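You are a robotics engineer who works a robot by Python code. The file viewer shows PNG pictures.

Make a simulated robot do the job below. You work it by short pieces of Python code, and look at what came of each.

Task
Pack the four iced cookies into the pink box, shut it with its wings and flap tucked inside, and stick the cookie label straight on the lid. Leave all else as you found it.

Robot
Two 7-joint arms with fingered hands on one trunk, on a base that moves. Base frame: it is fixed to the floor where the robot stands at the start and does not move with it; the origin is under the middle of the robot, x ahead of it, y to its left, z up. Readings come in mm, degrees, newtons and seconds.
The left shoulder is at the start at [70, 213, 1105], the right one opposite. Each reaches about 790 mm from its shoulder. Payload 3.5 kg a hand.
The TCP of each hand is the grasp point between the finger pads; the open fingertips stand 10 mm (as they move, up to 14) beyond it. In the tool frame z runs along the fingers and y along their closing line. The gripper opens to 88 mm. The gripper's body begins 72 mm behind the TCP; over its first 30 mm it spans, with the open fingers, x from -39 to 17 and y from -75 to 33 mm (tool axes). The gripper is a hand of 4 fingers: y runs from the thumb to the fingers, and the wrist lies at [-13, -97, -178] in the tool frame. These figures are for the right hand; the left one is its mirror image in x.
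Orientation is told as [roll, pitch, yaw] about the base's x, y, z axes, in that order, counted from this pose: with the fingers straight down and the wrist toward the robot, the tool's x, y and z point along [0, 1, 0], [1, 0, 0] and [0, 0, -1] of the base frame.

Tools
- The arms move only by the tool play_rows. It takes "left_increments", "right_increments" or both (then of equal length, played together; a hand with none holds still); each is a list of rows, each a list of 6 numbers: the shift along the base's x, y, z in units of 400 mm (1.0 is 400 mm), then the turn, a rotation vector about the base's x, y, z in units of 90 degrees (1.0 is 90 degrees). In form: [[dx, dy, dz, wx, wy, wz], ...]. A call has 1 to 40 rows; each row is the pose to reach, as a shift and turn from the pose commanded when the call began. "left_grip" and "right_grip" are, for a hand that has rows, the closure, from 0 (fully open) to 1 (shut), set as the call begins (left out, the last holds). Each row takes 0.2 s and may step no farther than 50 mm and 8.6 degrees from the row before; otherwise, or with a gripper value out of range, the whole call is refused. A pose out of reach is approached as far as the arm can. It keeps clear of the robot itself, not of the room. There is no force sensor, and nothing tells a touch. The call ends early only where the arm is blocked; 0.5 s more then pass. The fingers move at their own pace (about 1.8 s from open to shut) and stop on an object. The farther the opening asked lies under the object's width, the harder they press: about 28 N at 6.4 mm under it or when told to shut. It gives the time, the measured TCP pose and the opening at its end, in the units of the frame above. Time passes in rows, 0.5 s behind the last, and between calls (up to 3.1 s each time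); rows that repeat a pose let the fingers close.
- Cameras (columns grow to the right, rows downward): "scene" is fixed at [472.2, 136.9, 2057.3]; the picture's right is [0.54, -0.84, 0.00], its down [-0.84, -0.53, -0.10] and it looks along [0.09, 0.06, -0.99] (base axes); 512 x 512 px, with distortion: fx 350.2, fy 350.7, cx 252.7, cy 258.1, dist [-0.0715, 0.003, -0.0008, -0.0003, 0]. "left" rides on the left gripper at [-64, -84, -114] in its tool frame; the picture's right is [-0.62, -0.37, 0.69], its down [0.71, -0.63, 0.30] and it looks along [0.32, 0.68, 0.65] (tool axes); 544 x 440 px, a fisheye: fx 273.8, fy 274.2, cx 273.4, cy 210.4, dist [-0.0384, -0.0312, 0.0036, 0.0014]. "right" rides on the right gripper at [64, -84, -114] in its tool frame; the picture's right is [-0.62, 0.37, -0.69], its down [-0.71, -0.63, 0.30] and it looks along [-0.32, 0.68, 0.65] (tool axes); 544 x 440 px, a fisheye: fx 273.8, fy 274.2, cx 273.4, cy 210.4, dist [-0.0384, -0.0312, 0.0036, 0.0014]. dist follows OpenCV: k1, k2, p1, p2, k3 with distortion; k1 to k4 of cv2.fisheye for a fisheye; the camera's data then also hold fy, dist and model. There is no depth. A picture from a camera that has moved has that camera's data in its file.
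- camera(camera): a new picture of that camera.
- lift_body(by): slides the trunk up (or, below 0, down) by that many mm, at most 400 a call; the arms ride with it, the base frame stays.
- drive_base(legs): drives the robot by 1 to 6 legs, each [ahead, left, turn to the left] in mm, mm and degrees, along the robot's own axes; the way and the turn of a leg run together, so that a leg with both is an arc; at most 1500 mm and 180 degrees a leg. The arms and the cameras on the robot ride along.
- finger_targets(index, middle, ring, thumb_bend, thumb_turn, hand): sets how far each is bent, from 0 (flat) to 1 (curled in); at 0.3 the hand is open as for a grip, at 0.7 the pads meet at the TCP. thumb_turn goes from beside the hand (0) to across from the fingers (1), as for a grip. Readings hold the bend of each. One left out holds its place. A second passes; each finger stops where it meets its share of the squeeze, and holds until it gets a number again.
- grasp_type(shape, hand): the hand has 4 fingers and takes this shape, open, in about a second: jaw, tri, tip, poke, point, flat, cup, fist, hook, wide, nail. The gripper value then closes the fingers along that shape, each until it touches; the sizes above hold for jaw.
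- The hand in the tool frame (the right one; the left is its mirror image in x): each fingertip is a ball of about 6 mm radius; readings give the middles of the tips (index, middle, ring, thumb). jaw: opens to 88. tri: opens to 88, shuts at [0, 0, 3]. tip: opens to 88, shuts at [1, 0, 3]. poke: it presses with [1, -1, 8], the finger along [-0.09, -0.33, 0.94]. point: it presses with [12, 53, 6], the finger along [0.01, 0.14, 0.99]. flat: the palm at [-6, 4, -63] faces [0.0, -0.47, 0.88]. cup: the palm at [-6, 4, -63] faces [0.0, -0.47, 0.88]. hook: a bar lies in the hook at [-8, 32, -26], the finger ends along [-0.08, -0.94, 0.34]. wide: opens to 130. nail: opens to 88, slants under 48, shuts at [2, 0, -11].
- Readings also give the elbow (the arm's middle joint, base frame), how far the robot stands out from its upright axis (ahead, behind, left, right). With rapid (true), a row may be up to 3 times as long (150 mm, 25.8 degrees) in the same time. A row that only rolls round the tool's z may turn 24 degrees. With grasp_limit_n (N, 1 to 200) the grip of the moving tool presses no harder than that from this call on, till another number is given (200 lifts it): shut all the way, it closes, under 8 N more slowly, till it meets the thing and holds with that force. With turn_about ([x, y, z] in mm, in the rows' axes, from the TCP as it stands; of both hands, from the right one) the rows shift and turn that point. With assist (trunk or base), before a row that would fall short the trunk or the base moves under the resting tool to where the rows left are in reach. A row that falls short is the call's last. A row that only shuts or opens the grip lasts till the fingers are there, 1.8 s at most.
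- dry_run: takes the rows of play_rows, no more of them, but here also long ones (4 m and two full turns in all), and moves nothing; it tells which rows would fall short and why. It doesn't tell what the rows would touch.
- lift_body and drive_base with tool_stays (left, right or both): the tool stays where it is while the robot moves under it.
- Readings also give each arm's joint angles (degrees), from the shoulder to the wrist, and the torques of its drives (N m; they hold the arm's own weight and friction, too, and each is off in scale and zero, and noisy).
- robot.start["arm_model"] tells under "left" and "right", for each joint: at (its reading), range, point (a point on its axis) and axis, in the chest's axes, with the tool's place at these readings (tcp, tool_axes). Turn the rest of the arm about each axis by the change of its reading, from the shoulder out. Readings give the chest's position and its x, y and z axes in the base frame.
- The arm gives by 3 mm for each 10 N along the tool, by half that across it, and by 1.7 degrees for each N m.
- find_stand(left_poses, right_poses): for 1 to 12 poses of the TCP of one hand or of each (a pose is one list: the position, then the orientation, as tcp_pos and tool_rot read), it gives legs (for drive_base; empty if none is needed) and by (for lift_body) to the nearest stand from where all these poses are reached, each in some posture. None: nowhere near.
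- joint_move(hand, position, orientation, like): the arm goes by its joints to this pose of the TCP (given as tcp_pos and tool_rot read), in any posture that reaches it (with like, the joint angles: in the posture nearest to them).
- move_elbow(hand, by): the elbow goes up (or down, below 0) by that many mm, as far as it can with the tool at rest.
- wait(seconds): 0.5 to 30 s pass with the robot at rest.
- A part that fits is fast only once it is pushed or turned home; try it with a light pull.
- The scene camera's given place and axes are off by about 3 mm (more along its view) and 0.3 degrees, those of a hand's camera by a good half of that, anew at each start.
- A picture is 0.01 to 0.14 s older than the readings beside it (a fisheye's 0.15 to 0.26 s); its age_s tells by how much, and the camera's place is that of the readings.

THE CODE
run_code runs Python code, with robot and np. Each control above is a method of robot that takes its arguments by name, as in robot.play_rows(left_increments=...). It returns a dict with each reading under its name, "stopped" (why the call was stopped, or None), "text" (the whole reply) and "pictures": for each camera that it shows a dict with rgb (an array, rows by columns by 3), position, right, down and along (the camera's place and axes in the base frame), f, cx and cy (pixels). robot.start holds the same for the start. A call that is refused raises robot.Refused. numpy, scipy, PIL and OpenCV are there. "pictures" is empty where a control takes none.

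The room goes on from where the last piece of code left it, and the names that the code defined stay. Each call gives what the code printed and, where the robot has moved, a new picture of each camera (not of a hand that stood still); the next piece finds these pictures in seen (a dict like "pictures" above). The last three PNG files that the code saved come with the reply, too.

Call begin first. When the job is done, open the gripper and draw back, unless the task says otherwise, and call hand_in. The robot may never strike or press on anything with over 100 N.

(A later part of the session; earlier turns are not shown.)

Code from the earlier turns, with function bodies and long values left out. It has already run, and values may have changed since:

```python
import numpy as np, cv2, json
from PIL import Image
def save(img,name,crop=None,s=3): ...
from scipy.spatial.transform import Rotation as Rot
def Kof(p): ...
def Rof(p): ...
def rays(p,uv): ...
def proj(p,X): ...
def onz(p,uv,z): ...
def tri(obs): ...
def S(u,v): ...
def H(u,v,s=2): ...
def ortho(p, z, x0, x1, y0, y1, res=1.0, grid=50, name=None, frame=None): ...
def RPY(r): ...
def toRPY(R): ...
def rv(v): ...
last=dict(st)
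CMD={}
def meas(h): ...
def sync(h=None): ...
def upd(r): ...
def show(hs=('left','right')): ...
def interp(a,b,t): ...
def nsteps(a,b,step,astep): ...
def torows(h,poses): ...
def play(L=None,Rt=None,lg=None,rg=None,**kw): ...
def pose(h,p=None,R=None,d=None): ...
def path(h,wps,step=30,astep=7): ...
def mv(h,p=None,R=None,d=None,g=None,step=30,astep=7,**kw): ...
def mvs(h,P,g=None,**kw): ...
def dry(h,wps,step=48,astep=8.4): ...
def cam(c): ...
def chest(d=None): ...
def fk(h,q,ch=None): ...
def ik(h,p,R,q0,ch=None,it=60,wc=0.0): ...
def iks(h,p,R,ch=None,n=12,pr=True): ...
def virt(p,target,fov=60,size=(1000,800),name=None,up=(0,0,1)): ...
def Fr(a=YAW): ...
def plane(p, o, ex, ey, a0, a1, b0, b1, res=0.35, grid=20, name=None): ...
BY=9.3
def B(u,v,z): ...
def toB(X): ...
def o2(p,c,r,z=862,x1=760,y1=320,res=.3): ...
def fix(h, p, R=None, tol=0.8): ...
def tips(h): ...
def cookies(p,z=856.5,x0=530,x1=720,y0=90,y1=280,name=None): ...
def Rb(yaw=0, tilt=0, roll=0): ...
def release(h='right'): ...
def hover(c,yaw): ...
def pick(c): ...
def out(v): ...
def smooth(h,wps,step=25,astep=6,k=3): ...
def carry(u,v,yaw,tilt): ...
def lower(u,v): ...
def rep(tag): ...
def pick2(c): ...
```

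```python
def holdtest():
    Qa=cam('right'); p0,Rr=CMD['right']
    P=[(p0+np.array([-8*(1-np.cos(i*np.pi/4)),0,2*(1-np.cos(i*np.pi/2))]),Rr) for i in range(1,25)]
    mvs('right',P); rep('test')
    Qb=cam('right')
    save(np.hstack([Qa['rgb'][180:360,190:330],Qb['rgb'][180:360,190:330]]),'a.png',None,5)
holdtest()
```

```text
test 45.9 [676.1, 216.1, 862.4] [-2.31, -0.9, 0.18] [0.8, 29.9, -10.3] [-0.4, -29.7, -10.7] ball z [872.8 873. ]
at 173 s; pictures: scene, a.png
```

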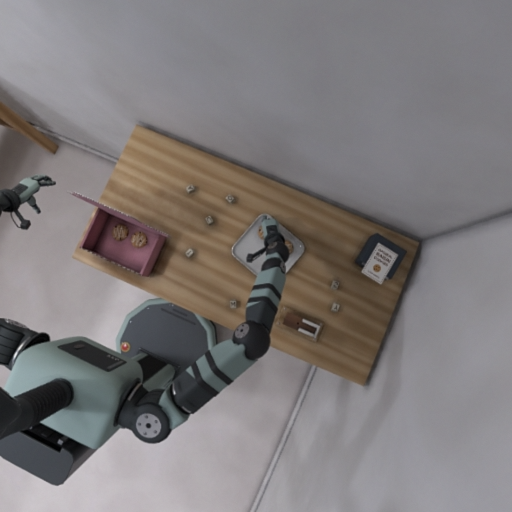

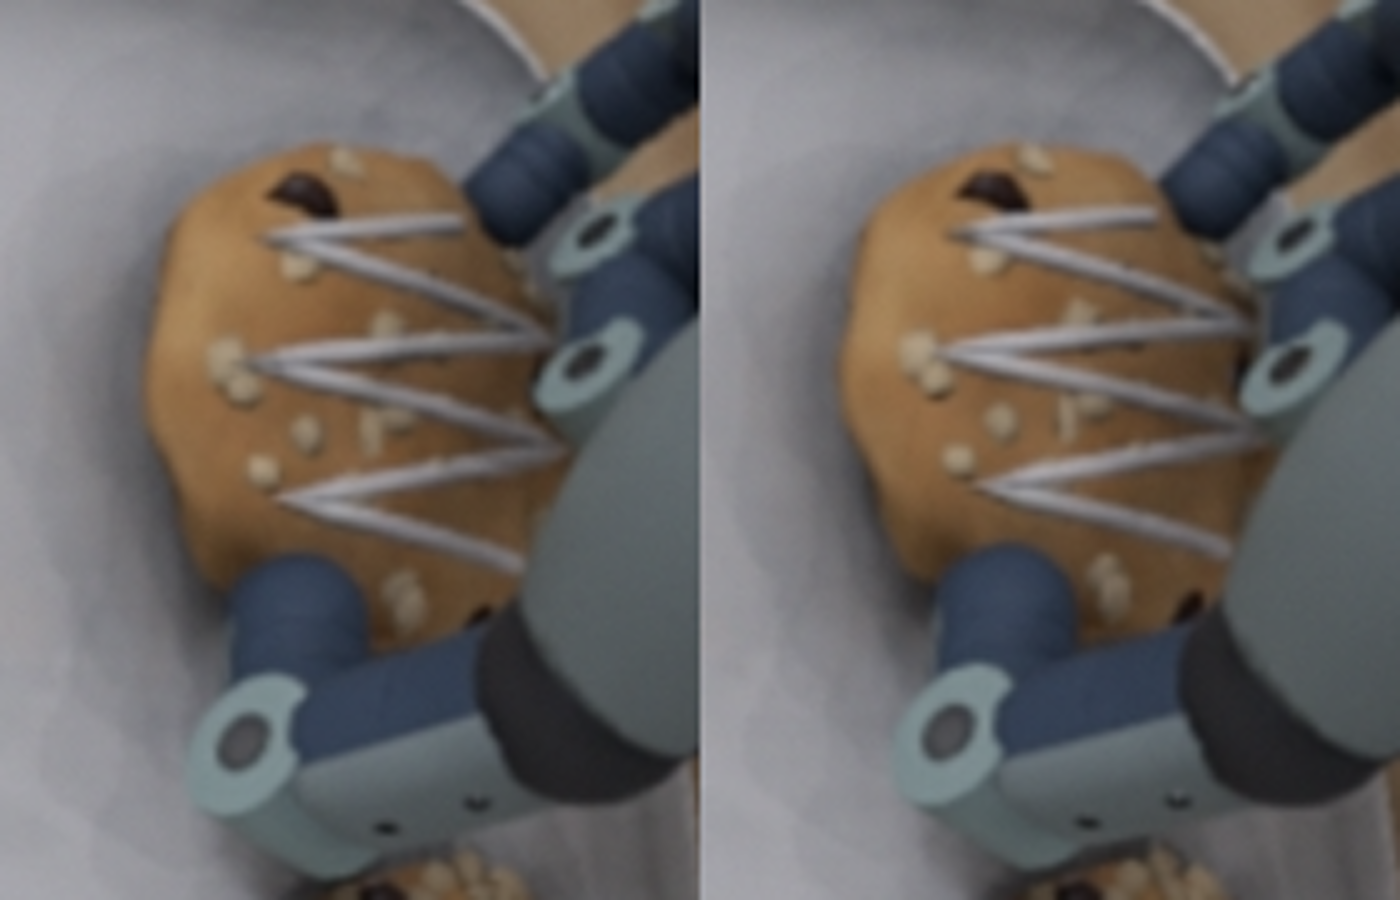

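```python
def carry(u,v,yaw,tilt):
    p,_=CMD['right']
    W=[pose('right',[p[0],p[1],890]),(B(-40,-290,905),Rb(55)),(B(-85,-185,955),Rb(70)),(B(u+10,v-30,955),Rb(yaw,tilt)),(B(u,v,930),Rb(yaw,tilt)),(B(u,v,875),Rb(yaw,tilt))]
    r=dry('right',W+[(B(u,v,856),Rb(yaw,tilt))])
    if 'every row' in r['text']:
        mvs('right',smooth('right',W,22,5)); show(['right']); return True
if carry(-104,25,85,0) and last['right_gripper_width']>40:
    if lower(-104,25): out(0)
```

```text
every row is in reach
right fingertips at the last pose, as now bent (base frame): [[340.0, 654.0, 866.0], [350.0, 623.0, 905.0], [364.0, 623.0, 911.0], [345.0, 595.0, 867.0]]
right [343.3 624.8 874.4] [ 0.   0.  94.2] w 45.9 err [-0.1 -0.9 -0.6] elbow [355.6, 306.9, 1249.3] q [104.3, -12.4, 49.1, 88.5, 10.9, -2.1, -67.8]
859 [-103.9   24.6  859. ] [ 8.2  0.6  3.5 -0.8 -1.   0.2  0. ] 45.9
855 [-102.8   24.9  855.7] [ 8.5  0.7  3.6 -1.1 -1.   0.1  0. ] 45.9
852.5 [-104.4   24.   852.7] [ 8.2  0.8  3.4 -1.1 -1.   0.1 -0. ] 46.0
at 187 s; pictures: scene, right, a.png, b.png
```

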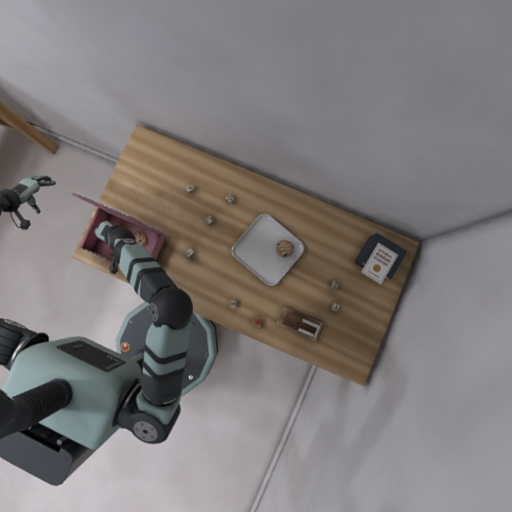

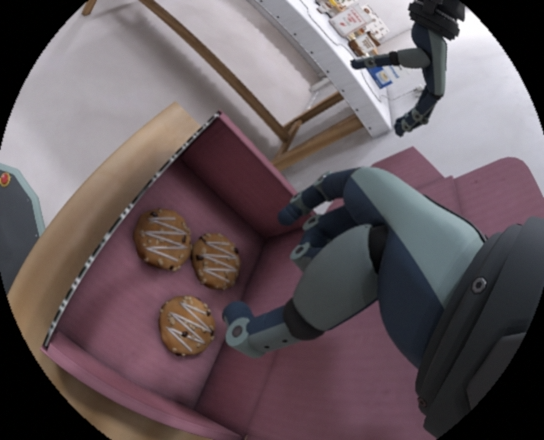

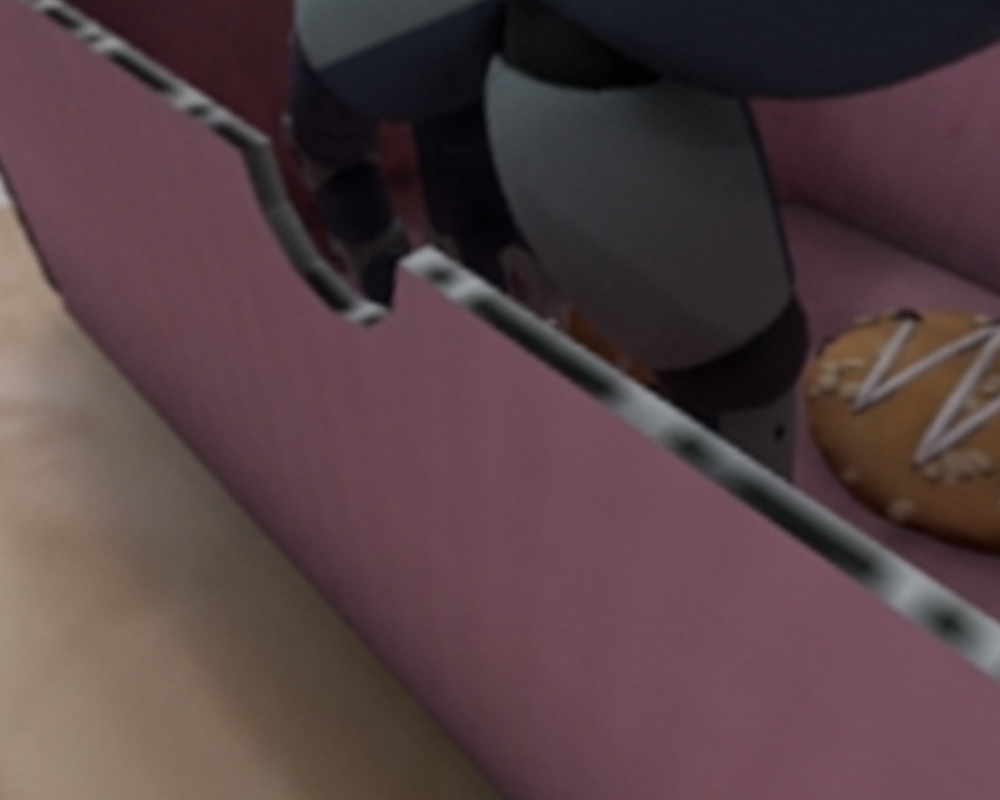

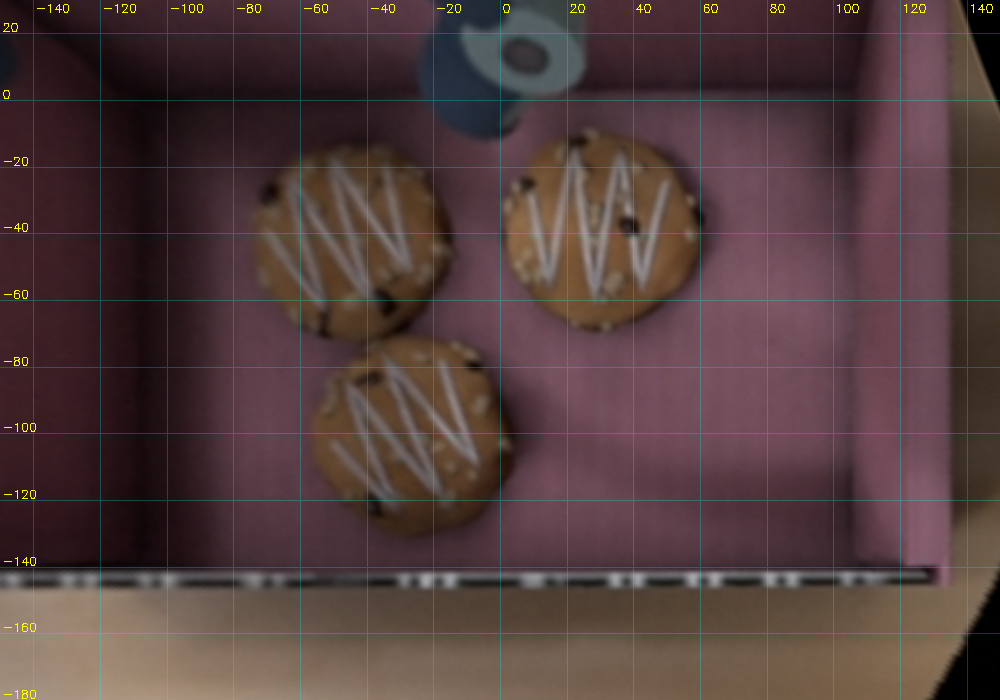

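```python
Q=hover([664.5,134],-35)
```

```text
every row is in reach
right fingertips at the last pose, as now bent (base frame): [[694.0, 112.0, 853.0], [658.0, 129.0, 890.0], [647.0, 119.0, 896.0], [635.0, 153.0, 855.0]]
right [662.5 134.3 883.7] [  0.1   0.  -34.9] w 58.8 err [-2.  -3.1  0.2] elbow [377.7, 118.2, 1249.3] q [105.6, 24.4, 32.4, 70.2, 46.9, 8.0, 4.3]
at 194 s; pictures: scene, right, a.png
```

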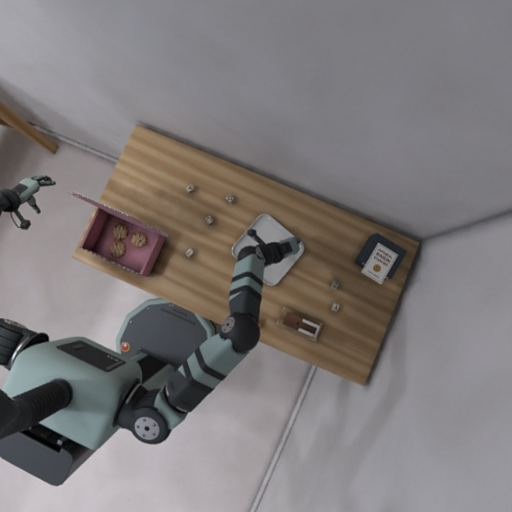

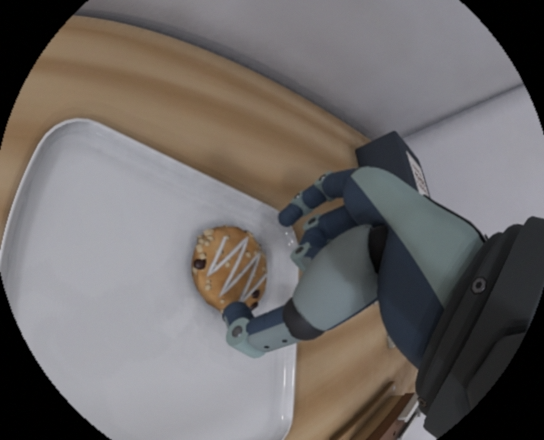

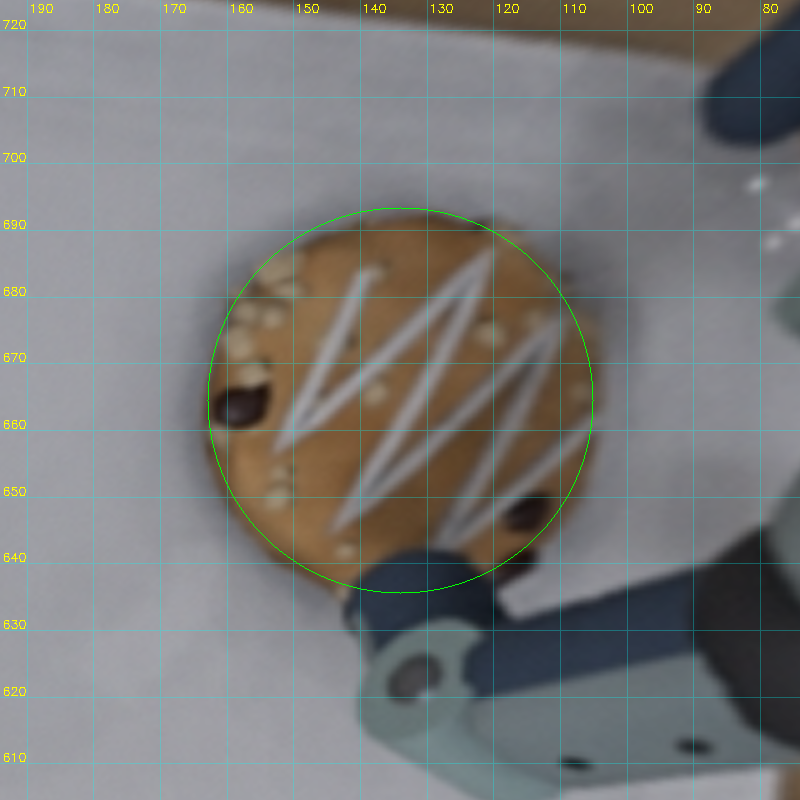

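```python
pick2([663.5,133.7])
Qa=cam('right'); p0,Rr=CMD['right']
mv('right',d=[-25,25,4],step=4); rep('moved')
Qb=cam('right'); save(np.hstack([Qa['rgb'][180:360,190:330],Qb['rgb'][180:360,190:330]]),'b.png',None,5)
```

```text
857 58.9 [664.4, 133.5, 857.7] [-1.88, 0.03, 0.43] [0.6, 35.3, -4.4] [0.5, -36.0, -5.0] ball z [862.1 862.7]
853.3 58.9 [664.5, 135.0, 855.9] [-1.58, -0.03, -0.08] [0.6, 35.3, -4.4] [-1.5, -36.4, -5.2] ball z [860.2 861.2]
g.385 55.0 [664.5, 135.6, 854.6] [-1.17, -0.05, 0.14] [0.0, 29.1, -6.0] [0.2, -31.7, -7.2] ball z [860.7 861.7]
g.425 54.2 [664.1, 135.1, 853.8] [-1.51, -0.17, 0.02] [0.0, 28.4, -7.3] [-0.6, -31.8, -7.6] ball z [861.1 861.3]
shut 53.6 [663.9, 135.3, 853.3] [-1.29, 0.03, -0.15] [0.0, 28.4, -7.3] [-0.6, -31.8, -7.6] ball z [860.7 860.8]
up 54.1 [663.9, 133.6, 862.4] [-2.41, -0.06, 0.39] [2.0, 29.3, -7.8] [1.3, -29.9, -7.4] ball z [870.3 869.7]
moved 2.4 [640.0, 158.2, 867.4] [-2.21, 0.04, 0.32] [3.2, 4.8, -10.1] [2.3, -11.0, -10.7] ball z [877.5 878.1]
at 204 s; pictures: scene, right, a.png, b.png
```

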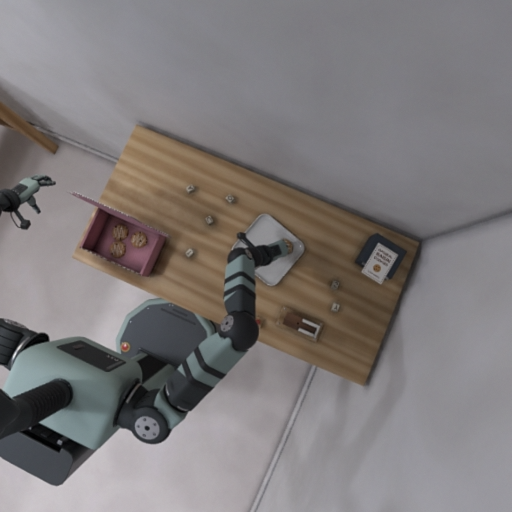

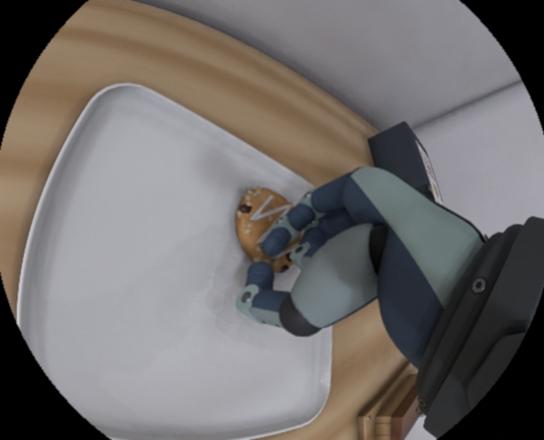

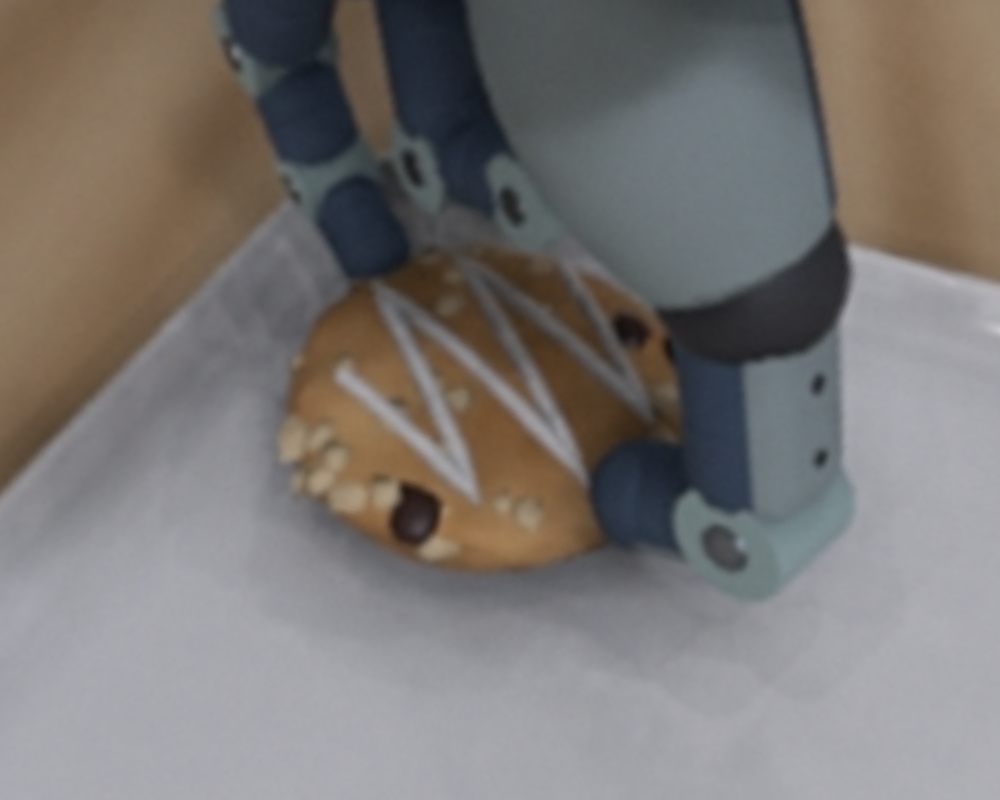

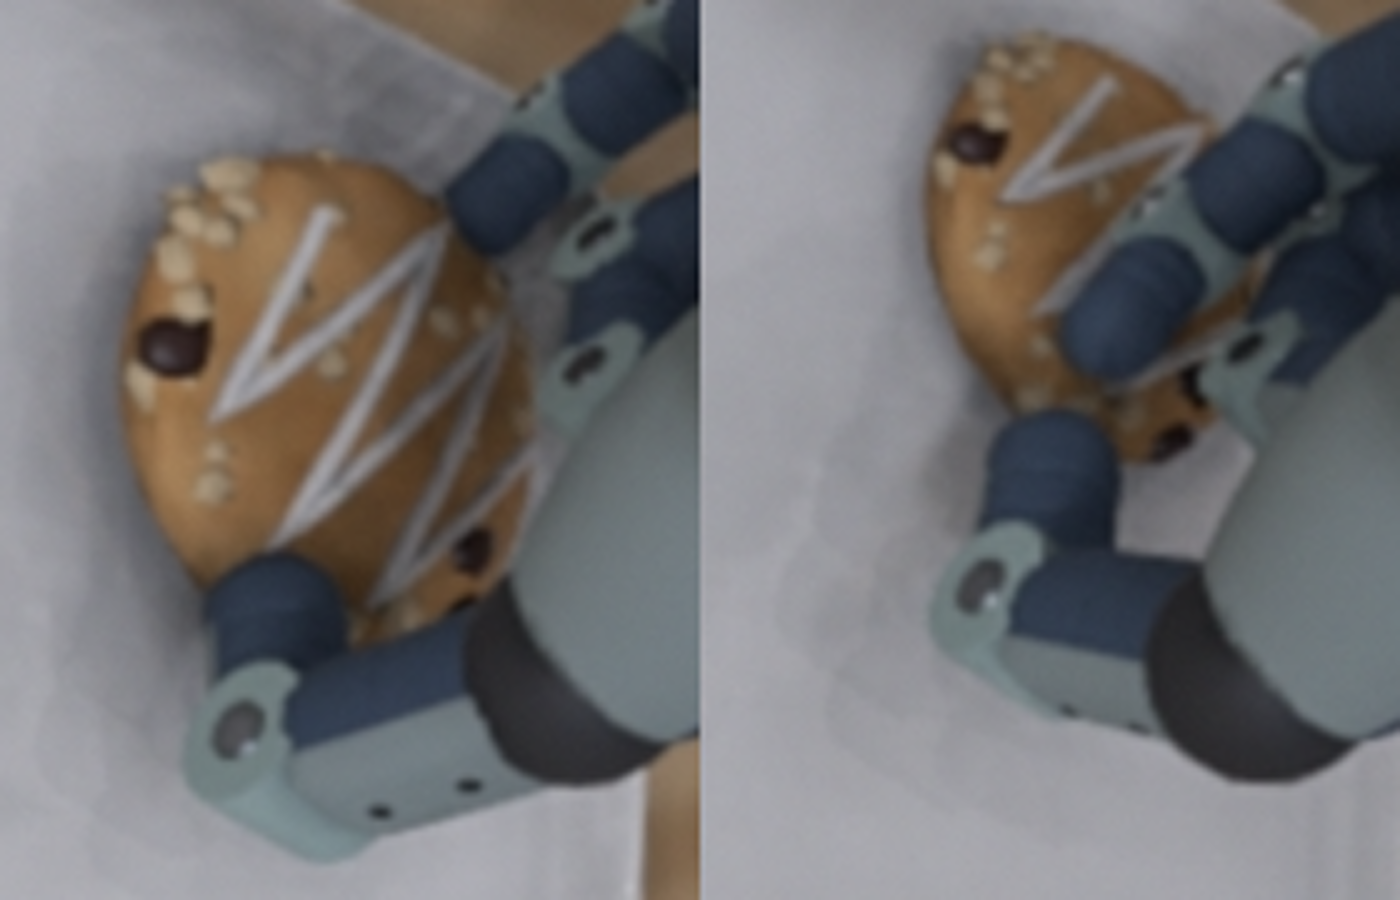

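```python
mv('right',[664,135,890],[0,0,-20],step=10)
mvs('right',[CMD['right']]*6,g=0.34,grasp_limit_n=8)
Q=cam('right'); c=[665,131]
im=ortho(Q,856.5,c[0]-60,c[0]+60,c[1]-60,c[1]+60,0.15,10)
cv2.circle(im,(400,400),int(29/.15),(0,255,0),1); Image.fromarray(im).save('a.png'); show(['right'])
```

```text
right [665.4 132.8 890.4] [  0.1  -0.1 -19.8] w 58.3 err [ 1.4 -2.2  0.4] elbow [368.0, 87.6, 1262.3] q [109.6, 29.8, 29.2, 76.0, 35.5, 9.0, -10.8]
at 208 s; pictures: scene, right, a.png
```

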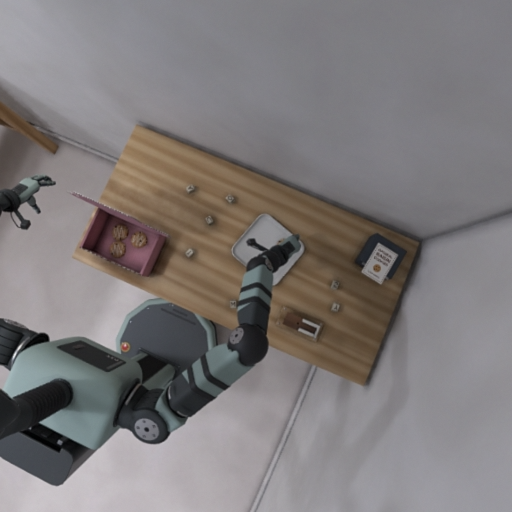

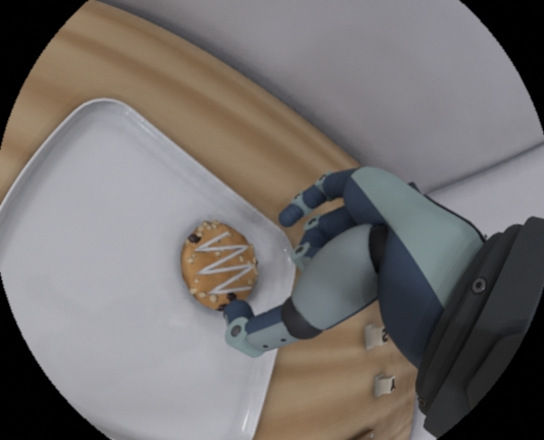

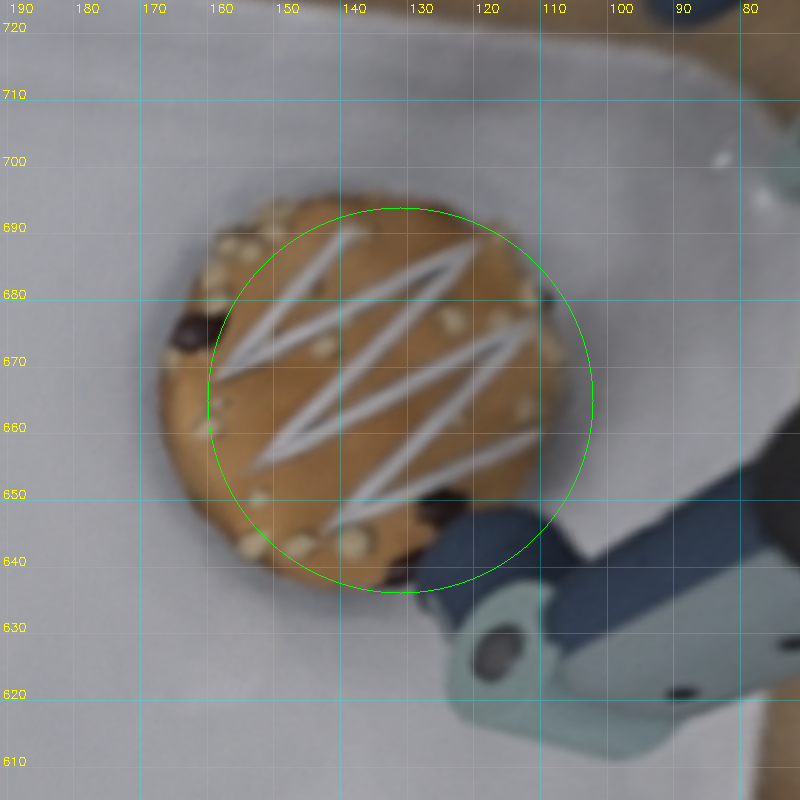

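```python
def pick3(c,yaw):
    mv('right',np.array([c[0],c[1]+1.2,866]),[0,0,yaw],step=10)
    b=CMD['right'][0].copy()
    def z_(z): mv('right',[b[0],b[1],z],step=5)
    z_(858.5);rep('858.5')
    mvs('right',[CMD['right']]*5,g=0.39,grasp_limit_n=8);rep('g.39')
    z_(854);rep('854'); z_(850.3);rep('850.3')
    mvs('right',[pose('right',[b[0],b[1],848.6])]*8,g=1.0,grasp_limit_n=6);rep('shut')
    mv('right',d=[0,0,12],step=3);rep('up')
    Q=cam('right'); virt(Q,meas('right')[0],50,name='a.png')
pick3([666.5,137.5],-30)
Qa=cam('right')
mv('right',d=[-25,25,3],step=3); rep('moved')
Qb=cam('right'); save(np.hstack([Qa['rgb'][180:360,190:330],Qb['rgb'][180:360,190:330]]),'b.png',None,5)
```

```text
858.5 58.3 [666.7, 136.5, 858.5] [-2.35, -0.13, 0.53] [-0.8, 35.2, -5.3] [0.2, -35.5, -5.4] ball z [863.7 864. ]
g.39 53.9 [666.8, 136.6, 858.7] [-2.24, -0.07, 0.43] [0.6, 33.0, -7.3] [-0.1, -32.6, -8.8] ball z [865.9 867.6]
854 54.1 [666.2, 137.1, 853.7] [-1.87, -0.06, 0.39] [0.6, 33.0, -7.3] [-0.1, -32.6, -8.8] ball z [860.9 862.6]
850.3 51.9 [666.7, 137.1, 853.2] [-1.43, -0.15, -0.14] [0.5, 32.2, -7.6] [-0.5, -34.5, -8.7] ball z [860.9 861.8]
shut 49.1 [666.9, 137.6, 850.5] [-1.61, 0.05, 0.01] [0.0, 31.2, -10.0] [1.5, -30.1, -11.3] ball z [860.6 861.7]
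up 45.7 [666.3, 137.5, 861.1] [-2.11, 0.0, 0.38] [0.0, 31.2, -10.0] [1.2, -29.2, -10.2] ball z [871.  871.4]
moved 45.7 [642.6, 162.4, 862.7] [-2.2, 0.05, 0.38] [0.0, 31.2, -10.0] [1.2, -29.2, -10.2] ball z [872.6 872.9]
at 218 s; pictures: scene, right, a.png, b.png
```

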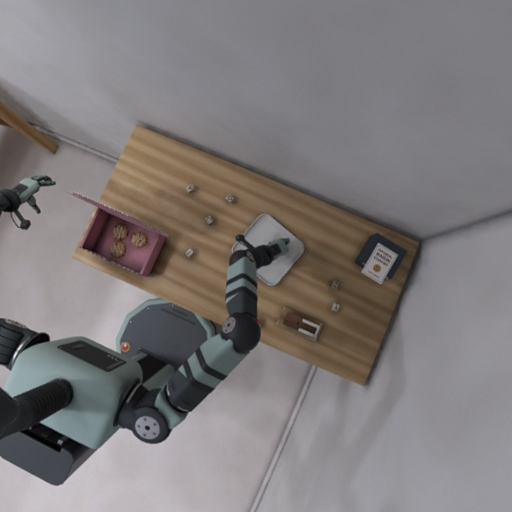

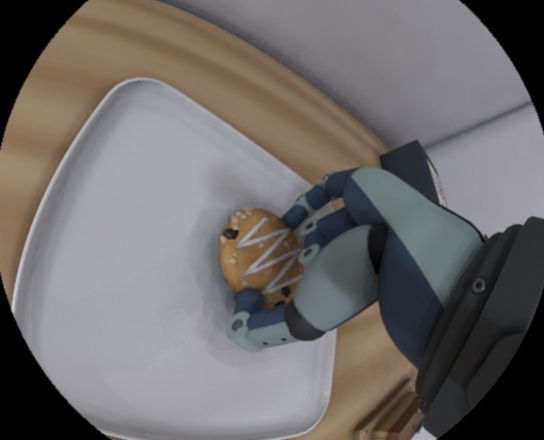

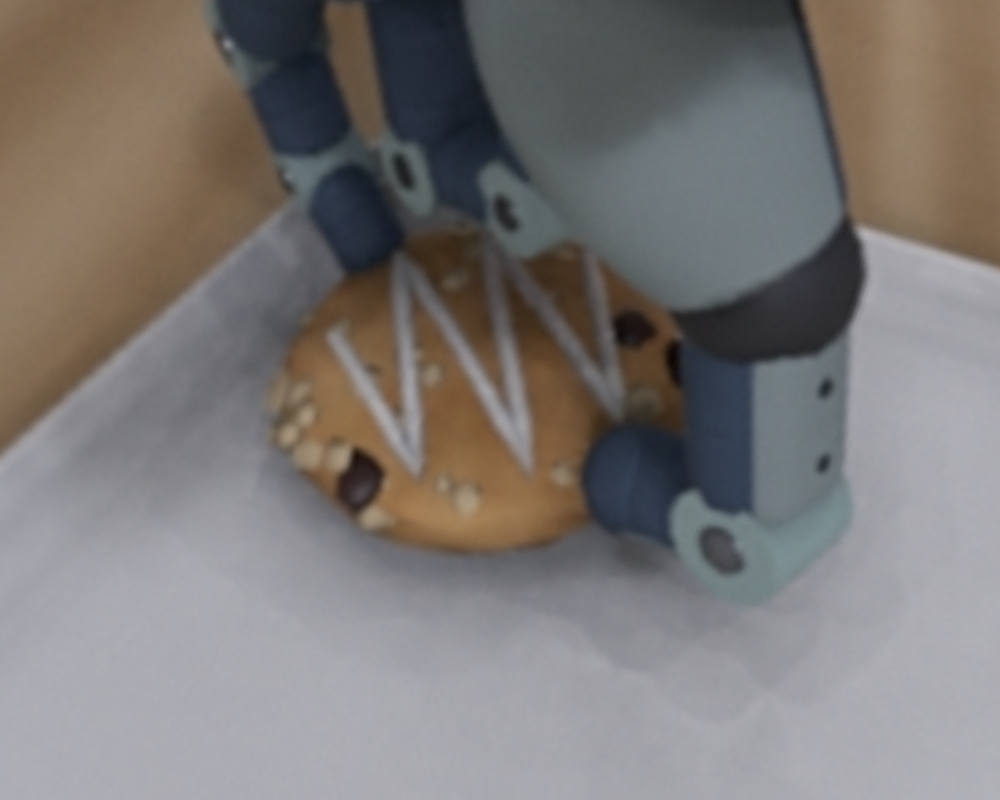

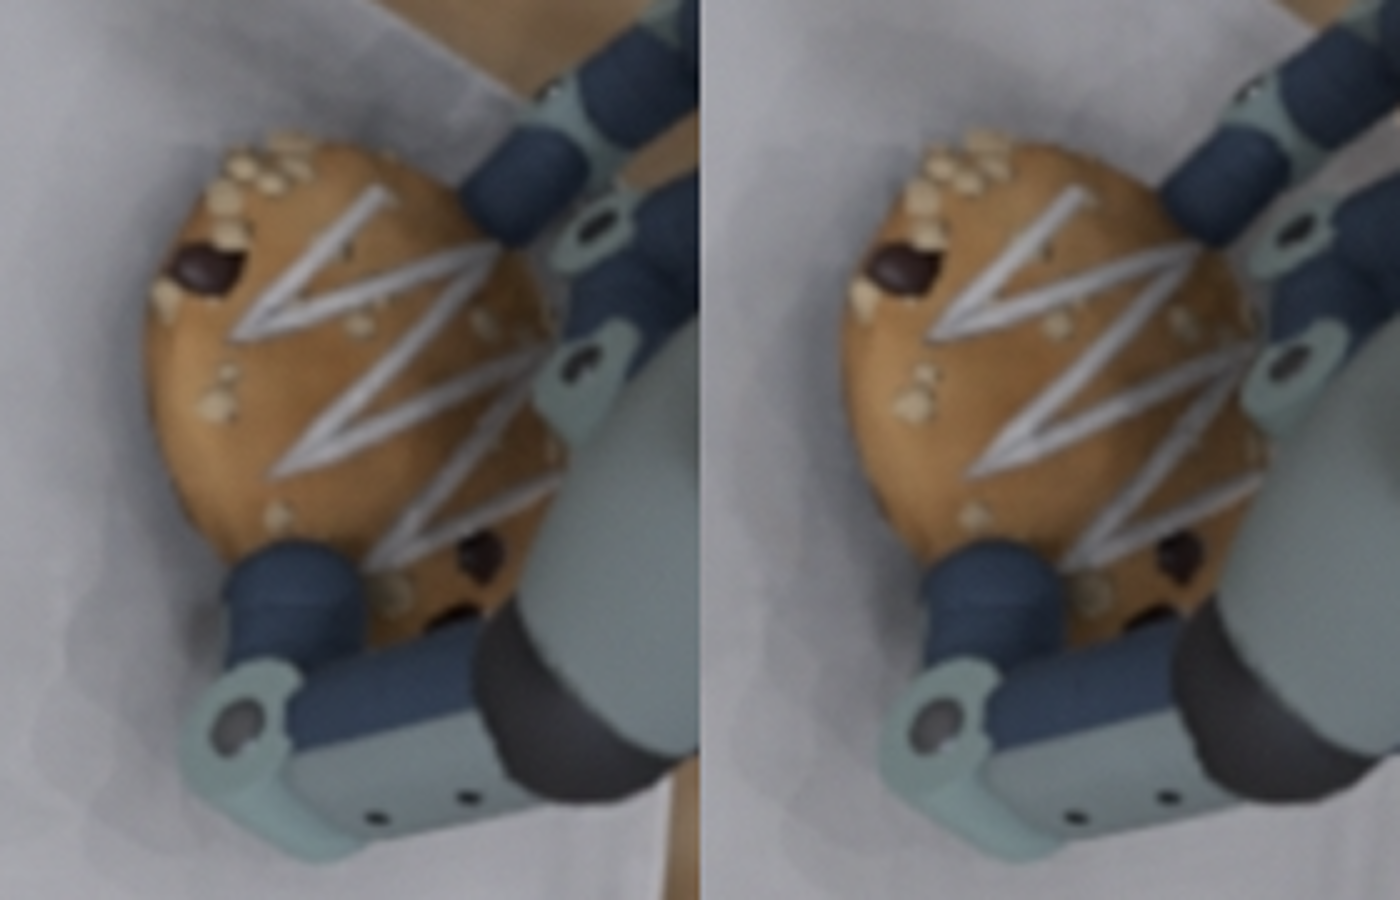

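```python
if carry(-103,-40,75,0) and last['right_gripper_width']>40:
    if lower(-103,-40):
        release(); mv('right',d=[0,0,20],step=6); mv('right',B(-100,-40,960),step=20); mv('right',B(-70,0,985),Rb(85))
        Q=cam('right'); plane(Q,B(0,0,857),-Fr(BY)[:,1],Fr(BY)[:,0],-150,150,-180,30,res=.3,name='b.png')
```

```text
every row is in reach
right fingertips at the last pose, as now bent (base frame): [[358.0, 590.0, 866.0], [362.0, 558.0, 905.0], [375.0, 555.0, 911.0], [351.0, 532.0, 866.0]]
right [354.2 560.9 873.2] [-0.1  0.  84.2] w 45.6 err [-0.7 -0.8 -1.8] elbow [365.9, 269.1, 1275.8] q [109.0, -4.4, 44.3, 103.2, 8.2, 9.4, -61.5]
859 [-103.   -40.1  859.3] [ 8.3  0.8  3.4 -0.7 -0.9  0.2  0. ] 45.6
855 [-102.6  -40.   853.2] [ 8.2  0.5  3.3 -0.7 -0.9  0.2  0. ] 46.0
852.5 [-103.5  -42.   852.1] [ 8.4  1.   3.1 -0.4 -0.8  0.2 -0. ] 46.0
at 234 s; pictures: scene, right, a.png, b.png
```

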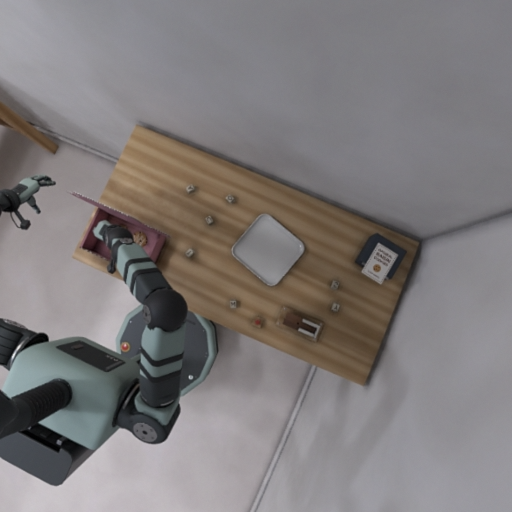

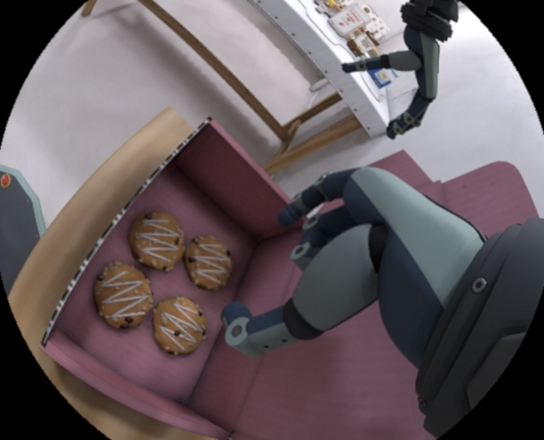

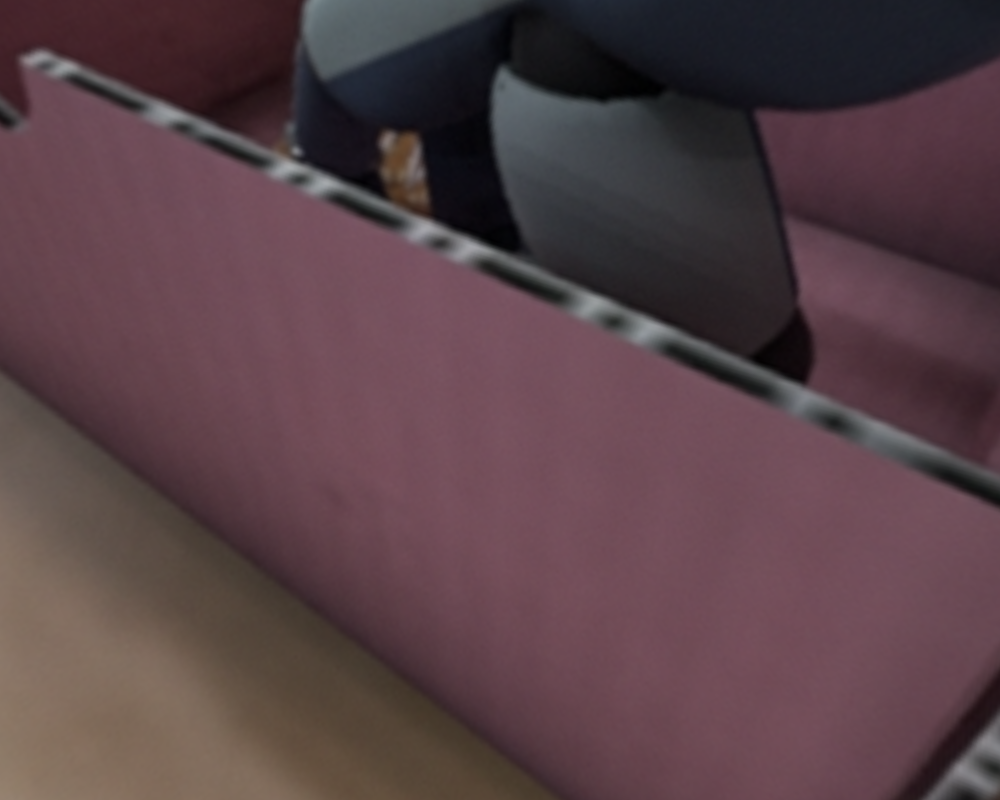

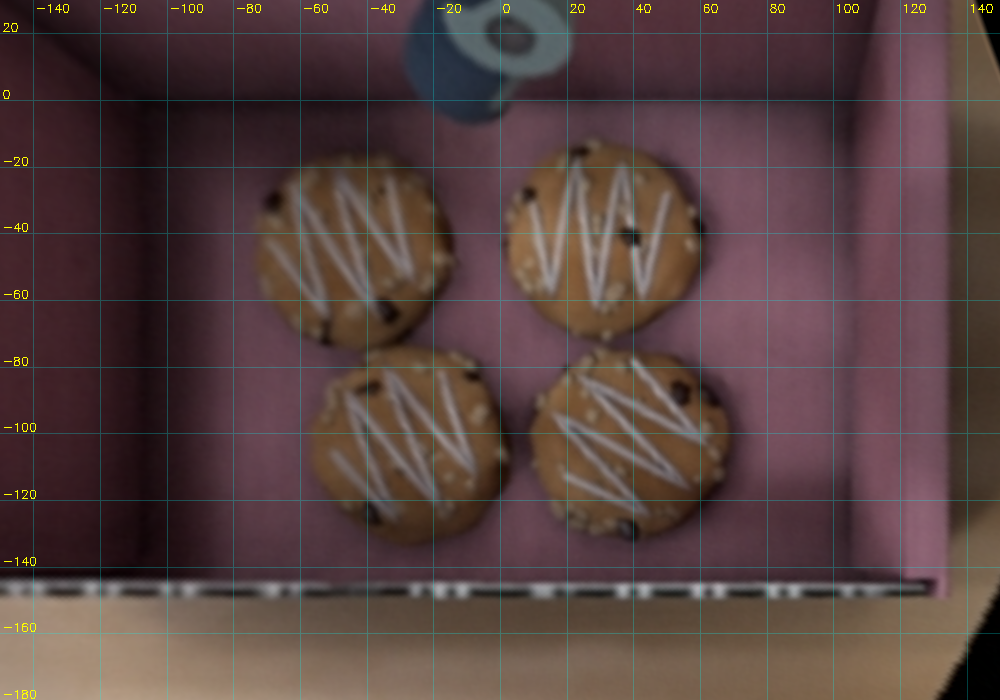

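```python
print(toB(np.r_[last['robot x, y, heading'][:2],0]))
mvs('right',path('right',[(B(-100,0,1020),Rb(85)),(B(-100,-440,1050),Rb(75))]))
mv('left',B(-60,200,1090),Rb(-20)) if False else None
rb=toB(np.r_[last['robot x, y, heading'][:2],0])
upd(robot.drive_base(legs=[[float(-520-rb[0]),float(-rb[1]),0]])); upd(robot.wait(seconds=1)); sync(); show()
print(toB(np.r_[last['robot x, y, heading'][:2],0]),last['robot x, y, heading'])
for h in ('left','right'):
    upd(robot.grasp_type(shape='fist',hand=h)); print(h,'fist',last[h+'_fingertips'],last[h+'_bend'])
    upd(robot.finger_targets(index=0.0,hand=h)); print(h,last[h+'_fingertips'],last[h+'_bend'])
for h,s in (('left',1),('right',-1)):
    for p,R in [(B(15,s*250,1030),Rb(-s*80)),(B(-50,s*170,1030),Rb(-s*80))]:
        print(h,toB(p)); iks(h,p,R,n=3)
```

```text
[-497.1 -159.9    0. ]
left [ 324.5  999.5 1028.3] [0.1 0.1 9.9] w 87.8 err [0. 0. 0.] elbow [7.1, 966.7, 1403.7] q [170.0, 42.3, -18.7, 119.3, 12.0, -1.4, -44.1]
right [ 375.8  320.3 1049.7] [ 0.3  0.2 84.3] w 60.2 err [0. 0. 0.] elbow [146.1, 94.6, 1340.3] q [167.3, 60.0, 7.8, 118.0, 31.3, -40.2, -106.8]
[-514.8   -2.9    0. ] [-57.5, 531.7, 9.1]
left fist [[-4.8, -3.3, -44.9], [8.0, -6.3, -43.5], [21.1, -8.9, -47.2], [-26.1, 27.1, -17.9]] [0.97, 0.96, 0.96, 0.0, 0.34]
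left [[-6.2, 25.1, -12.6], [7.8, -6.2, -48.3], [20.8, -8.9, -52.0], [-18.6, 16.7, -15.2]] [0.62, 1.0, 1.0, 0.88, 0.94]
right fist [[5.2, -5.0, -44.4], [-7.8, -7.1, -42.9], [-20.4, -7.4, -49.8], [18.4, 19.5, -17.3]] [0.97, 0.96, 0.98, 0.92, 0.62]
right [[6.3, -4.8, -42.8], [-8.6, -7.0, -47.5], [-20.5, -8.1, -53.1], [17.4, 15.5, -15.7]] [0.94, 0.99, 1.0, 0.84, 0.84]
left [  15.  250. 1030.]
  q [ 123.4   46.1   44.8   80.9   37.9  -49.6 -117.6] margin 46 elbow [ 137.8  978.5 1303.2]
  q [134.   31.1   5.2  83.3 -19.  -52.1 -83.8] margin 36 elbow [ 153.7  932.2 1355.2]
left [ -50.  170. 1030.]
  q [ 117.5   54.1   65.4  104.8   47.7  -30.7 -107.2] margin 36 elbow [ 117.7 1000.8 1278.4]
  q [142.3  35.7  17.8 107.5   2.3 -36.3 -89.1] margin 28 elbow [ 120.6  941.9 1376.2]
right [  15. -250. 1030.]
  q [ 122.6   45.4   46.5   81.4   38.3  -48.5 -116.8] margin 46 elbow [ 271.7  169.8 1302.3]
  q [ 131.    39.1   24.9   84.3   11.3  -51.7 -100.7] margin 39 elbow [ 266.6  187.8 1334.9]
right [ -50. -170. 1030.]
  q [129.2  48.1  46.2 106.4  31.5 -33.1 -99.8] margin 38 elbow [ 253.2  156.5 1318.4]
  q [ 116.9   52.7   66.   104.9   47.1  -30.  -105.9] margin 37 elbow [ 261.5  144.6 1279.3]
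at 249 s; pictures: scene, right, left
```

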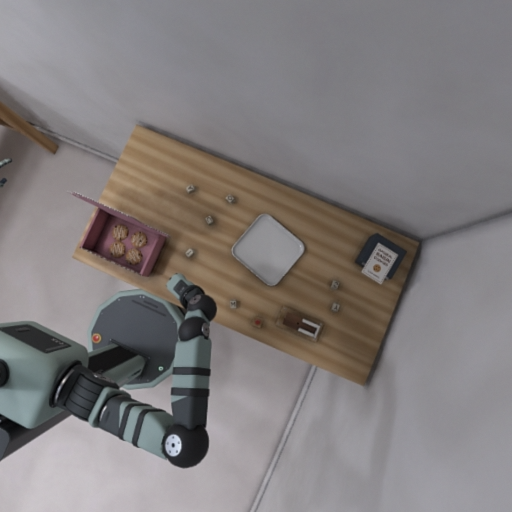

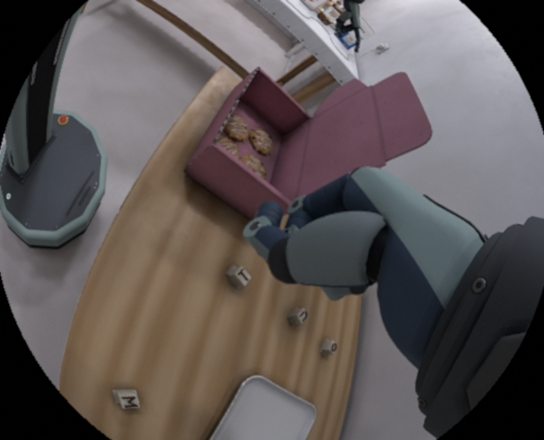

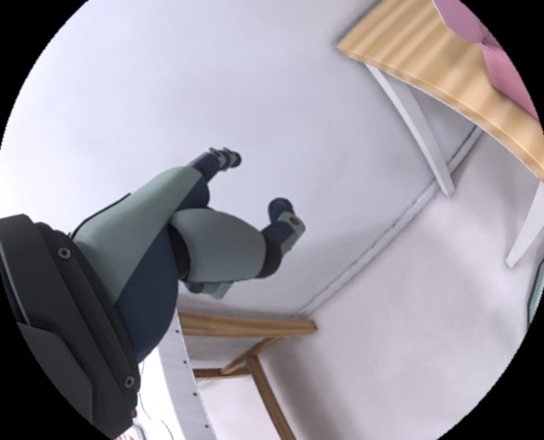

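```python
for h in ('left','right'):
    upd(robot.grasp_type(shape='jaw',hand=h)); upd(robot.wait(seconds=0.5))
    upd(robot.grasp_type(shape='point',hand=h)); upd(robot.wait(seconds=1)); print(h,'point',last[h+'_fingertips'],last[h+'_bend'])
    upd(robot.finger_targets(index=0.0,hand=h)); upd(robot.wait(seconds=0.5)); print(h,last[h+'_fingertips'],last[h+'_bend'])
sync()
Wl=[(B(-60,330,1050),Rb(-40)),(B(-20,310,1030),Rb(-80))]; Wr=[(B(-20,-310,1030),Rb(80))]
dry('left',Wl); dry('right',Wr)
```

```text
left point [[-12.1, 52.9, 0.6], [7.0, -6.2, -47.9], [20.7, -8.8, -52.2], [-15.8, 26.7, -22.5]] [0.29, 1.0, 1.0, 0.98, 0.87]
left [[-9.5, 80.8, -21.4], [7.0, -6.2, -47.9], [20.7, -8.8, -52.2], [-15.8, 26.7, -22.5]] [0.01, 1.0, 1.0, 0.98, 0.87]
right point [[11.0, 48.6, 1.5], [-7.8, -6.3, -47.6], [-21.2, -7.8, -51.6], [14.5, 26.1, -22.0]] [0.29, 1.0, 1.0, 0.99, 0.88]
right [[6.8, 44.0, 3.8], [-7.8, -6.3, -47.6], [-21.2, -7.8, -51.6], [14.5, 26.1, -22.0]] [0.34, 1.0, 1.0, 0.98, 0.88]
every row is in reach
left fingertips at the last pose, as now bent (base frame): [[398.0, 841.0, 1051.0], [386.0, 929.0, 1078.0], [398.0, 936.0, 1082.0], [375.0, 891.0, 1053.0]]
every row is in reach
right fingertips at the last pose, as now bent (base frame): [[474.0, 353.0, 1027.0], [488.0, 303.0, 1079.0], [501.0, 300.0, 1083.0], [466.0, 335.0, 1053.0]]
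at 260 s; pictures: scene, left
```

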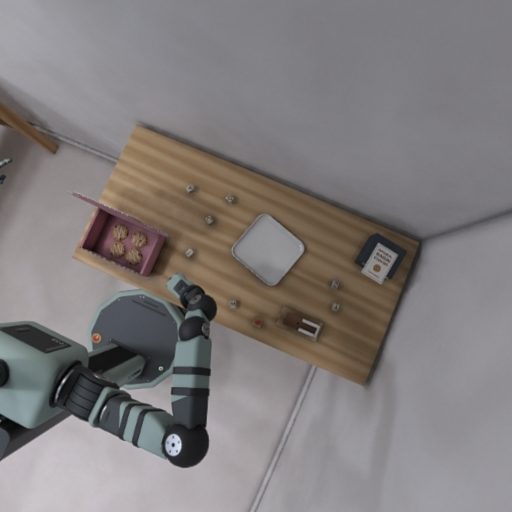

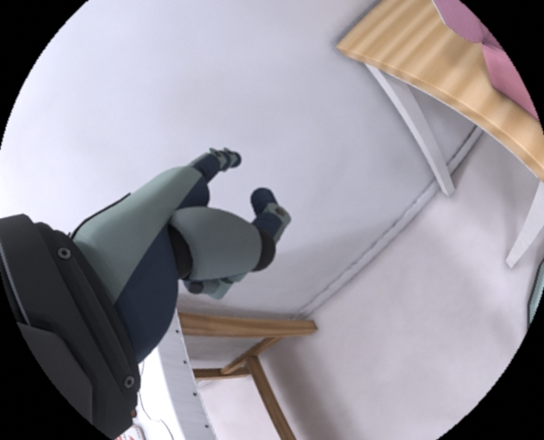

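```python
play(L=path('left',Wl),Rt=path('right',Wr),grasp_limit_n=200)
upd(robot.finger_targets(index=0.0,hand='right')); upd(robot.wait(seconds=1))
for h in ('left','right'): print(h,last[h+'_fingertips'],last[h+'_bend'],toB(tips(h)[0]))
show()
def both(target=None,fov=70):
    Ql,Qr=cam('left'),cam('right'); t=B(-40,0,1010) if target is None else target
    a=virt(Ql,t,fov,size=(900,800)); b=virt(Qr,t,fov,size=(900,800))
    Image.fromarray(np.hstack([a['rgb'],b['rgb']])).save('a.png'); return a,b
Va,Vb=both()
```

```text
left [[-9.5, 80.8, -21.4], [7.0, -6.2, -47.9], [20.7, -8.8, -52.2], [-15.8, 26.7, -22.5]] [0.01, 1.0, 1.0, 0.98, 0.87] [ -14.5  228.6 1051.6]
right [[10.6, 81.3, -21.5], [-7.8, -6.3, -47.6], [-21.2, -7.8, -51.6], [14.5, 26.1, -22.0]] [0.0, 1.0, 1.0, 0.99, 0.88] [ -17.  -228.5 1051.5]
left [ 381.2  920.4 1029.9] [ -0.3  -0.2 -70.8] w 40.0 err [ 0.9 -0.1 -0.1] elbow [125.3, 947.4, 1364.8] q [140.2, 34.4, -7.8, 86.9, -26.9, -54.6, -86.4]
right [ 479.9  308.2 1029.9] [-0.2 -0.1 89.3] w 41.5 err [-0.6 -0.4 -0.1] elbow [235.2, 146.8, 1337.5] q [139.2, 47.9, 18.7, 88.9, 18.9, -53.9, -111.9]
at 265 s; pictures: scene, right, left, a.png
```

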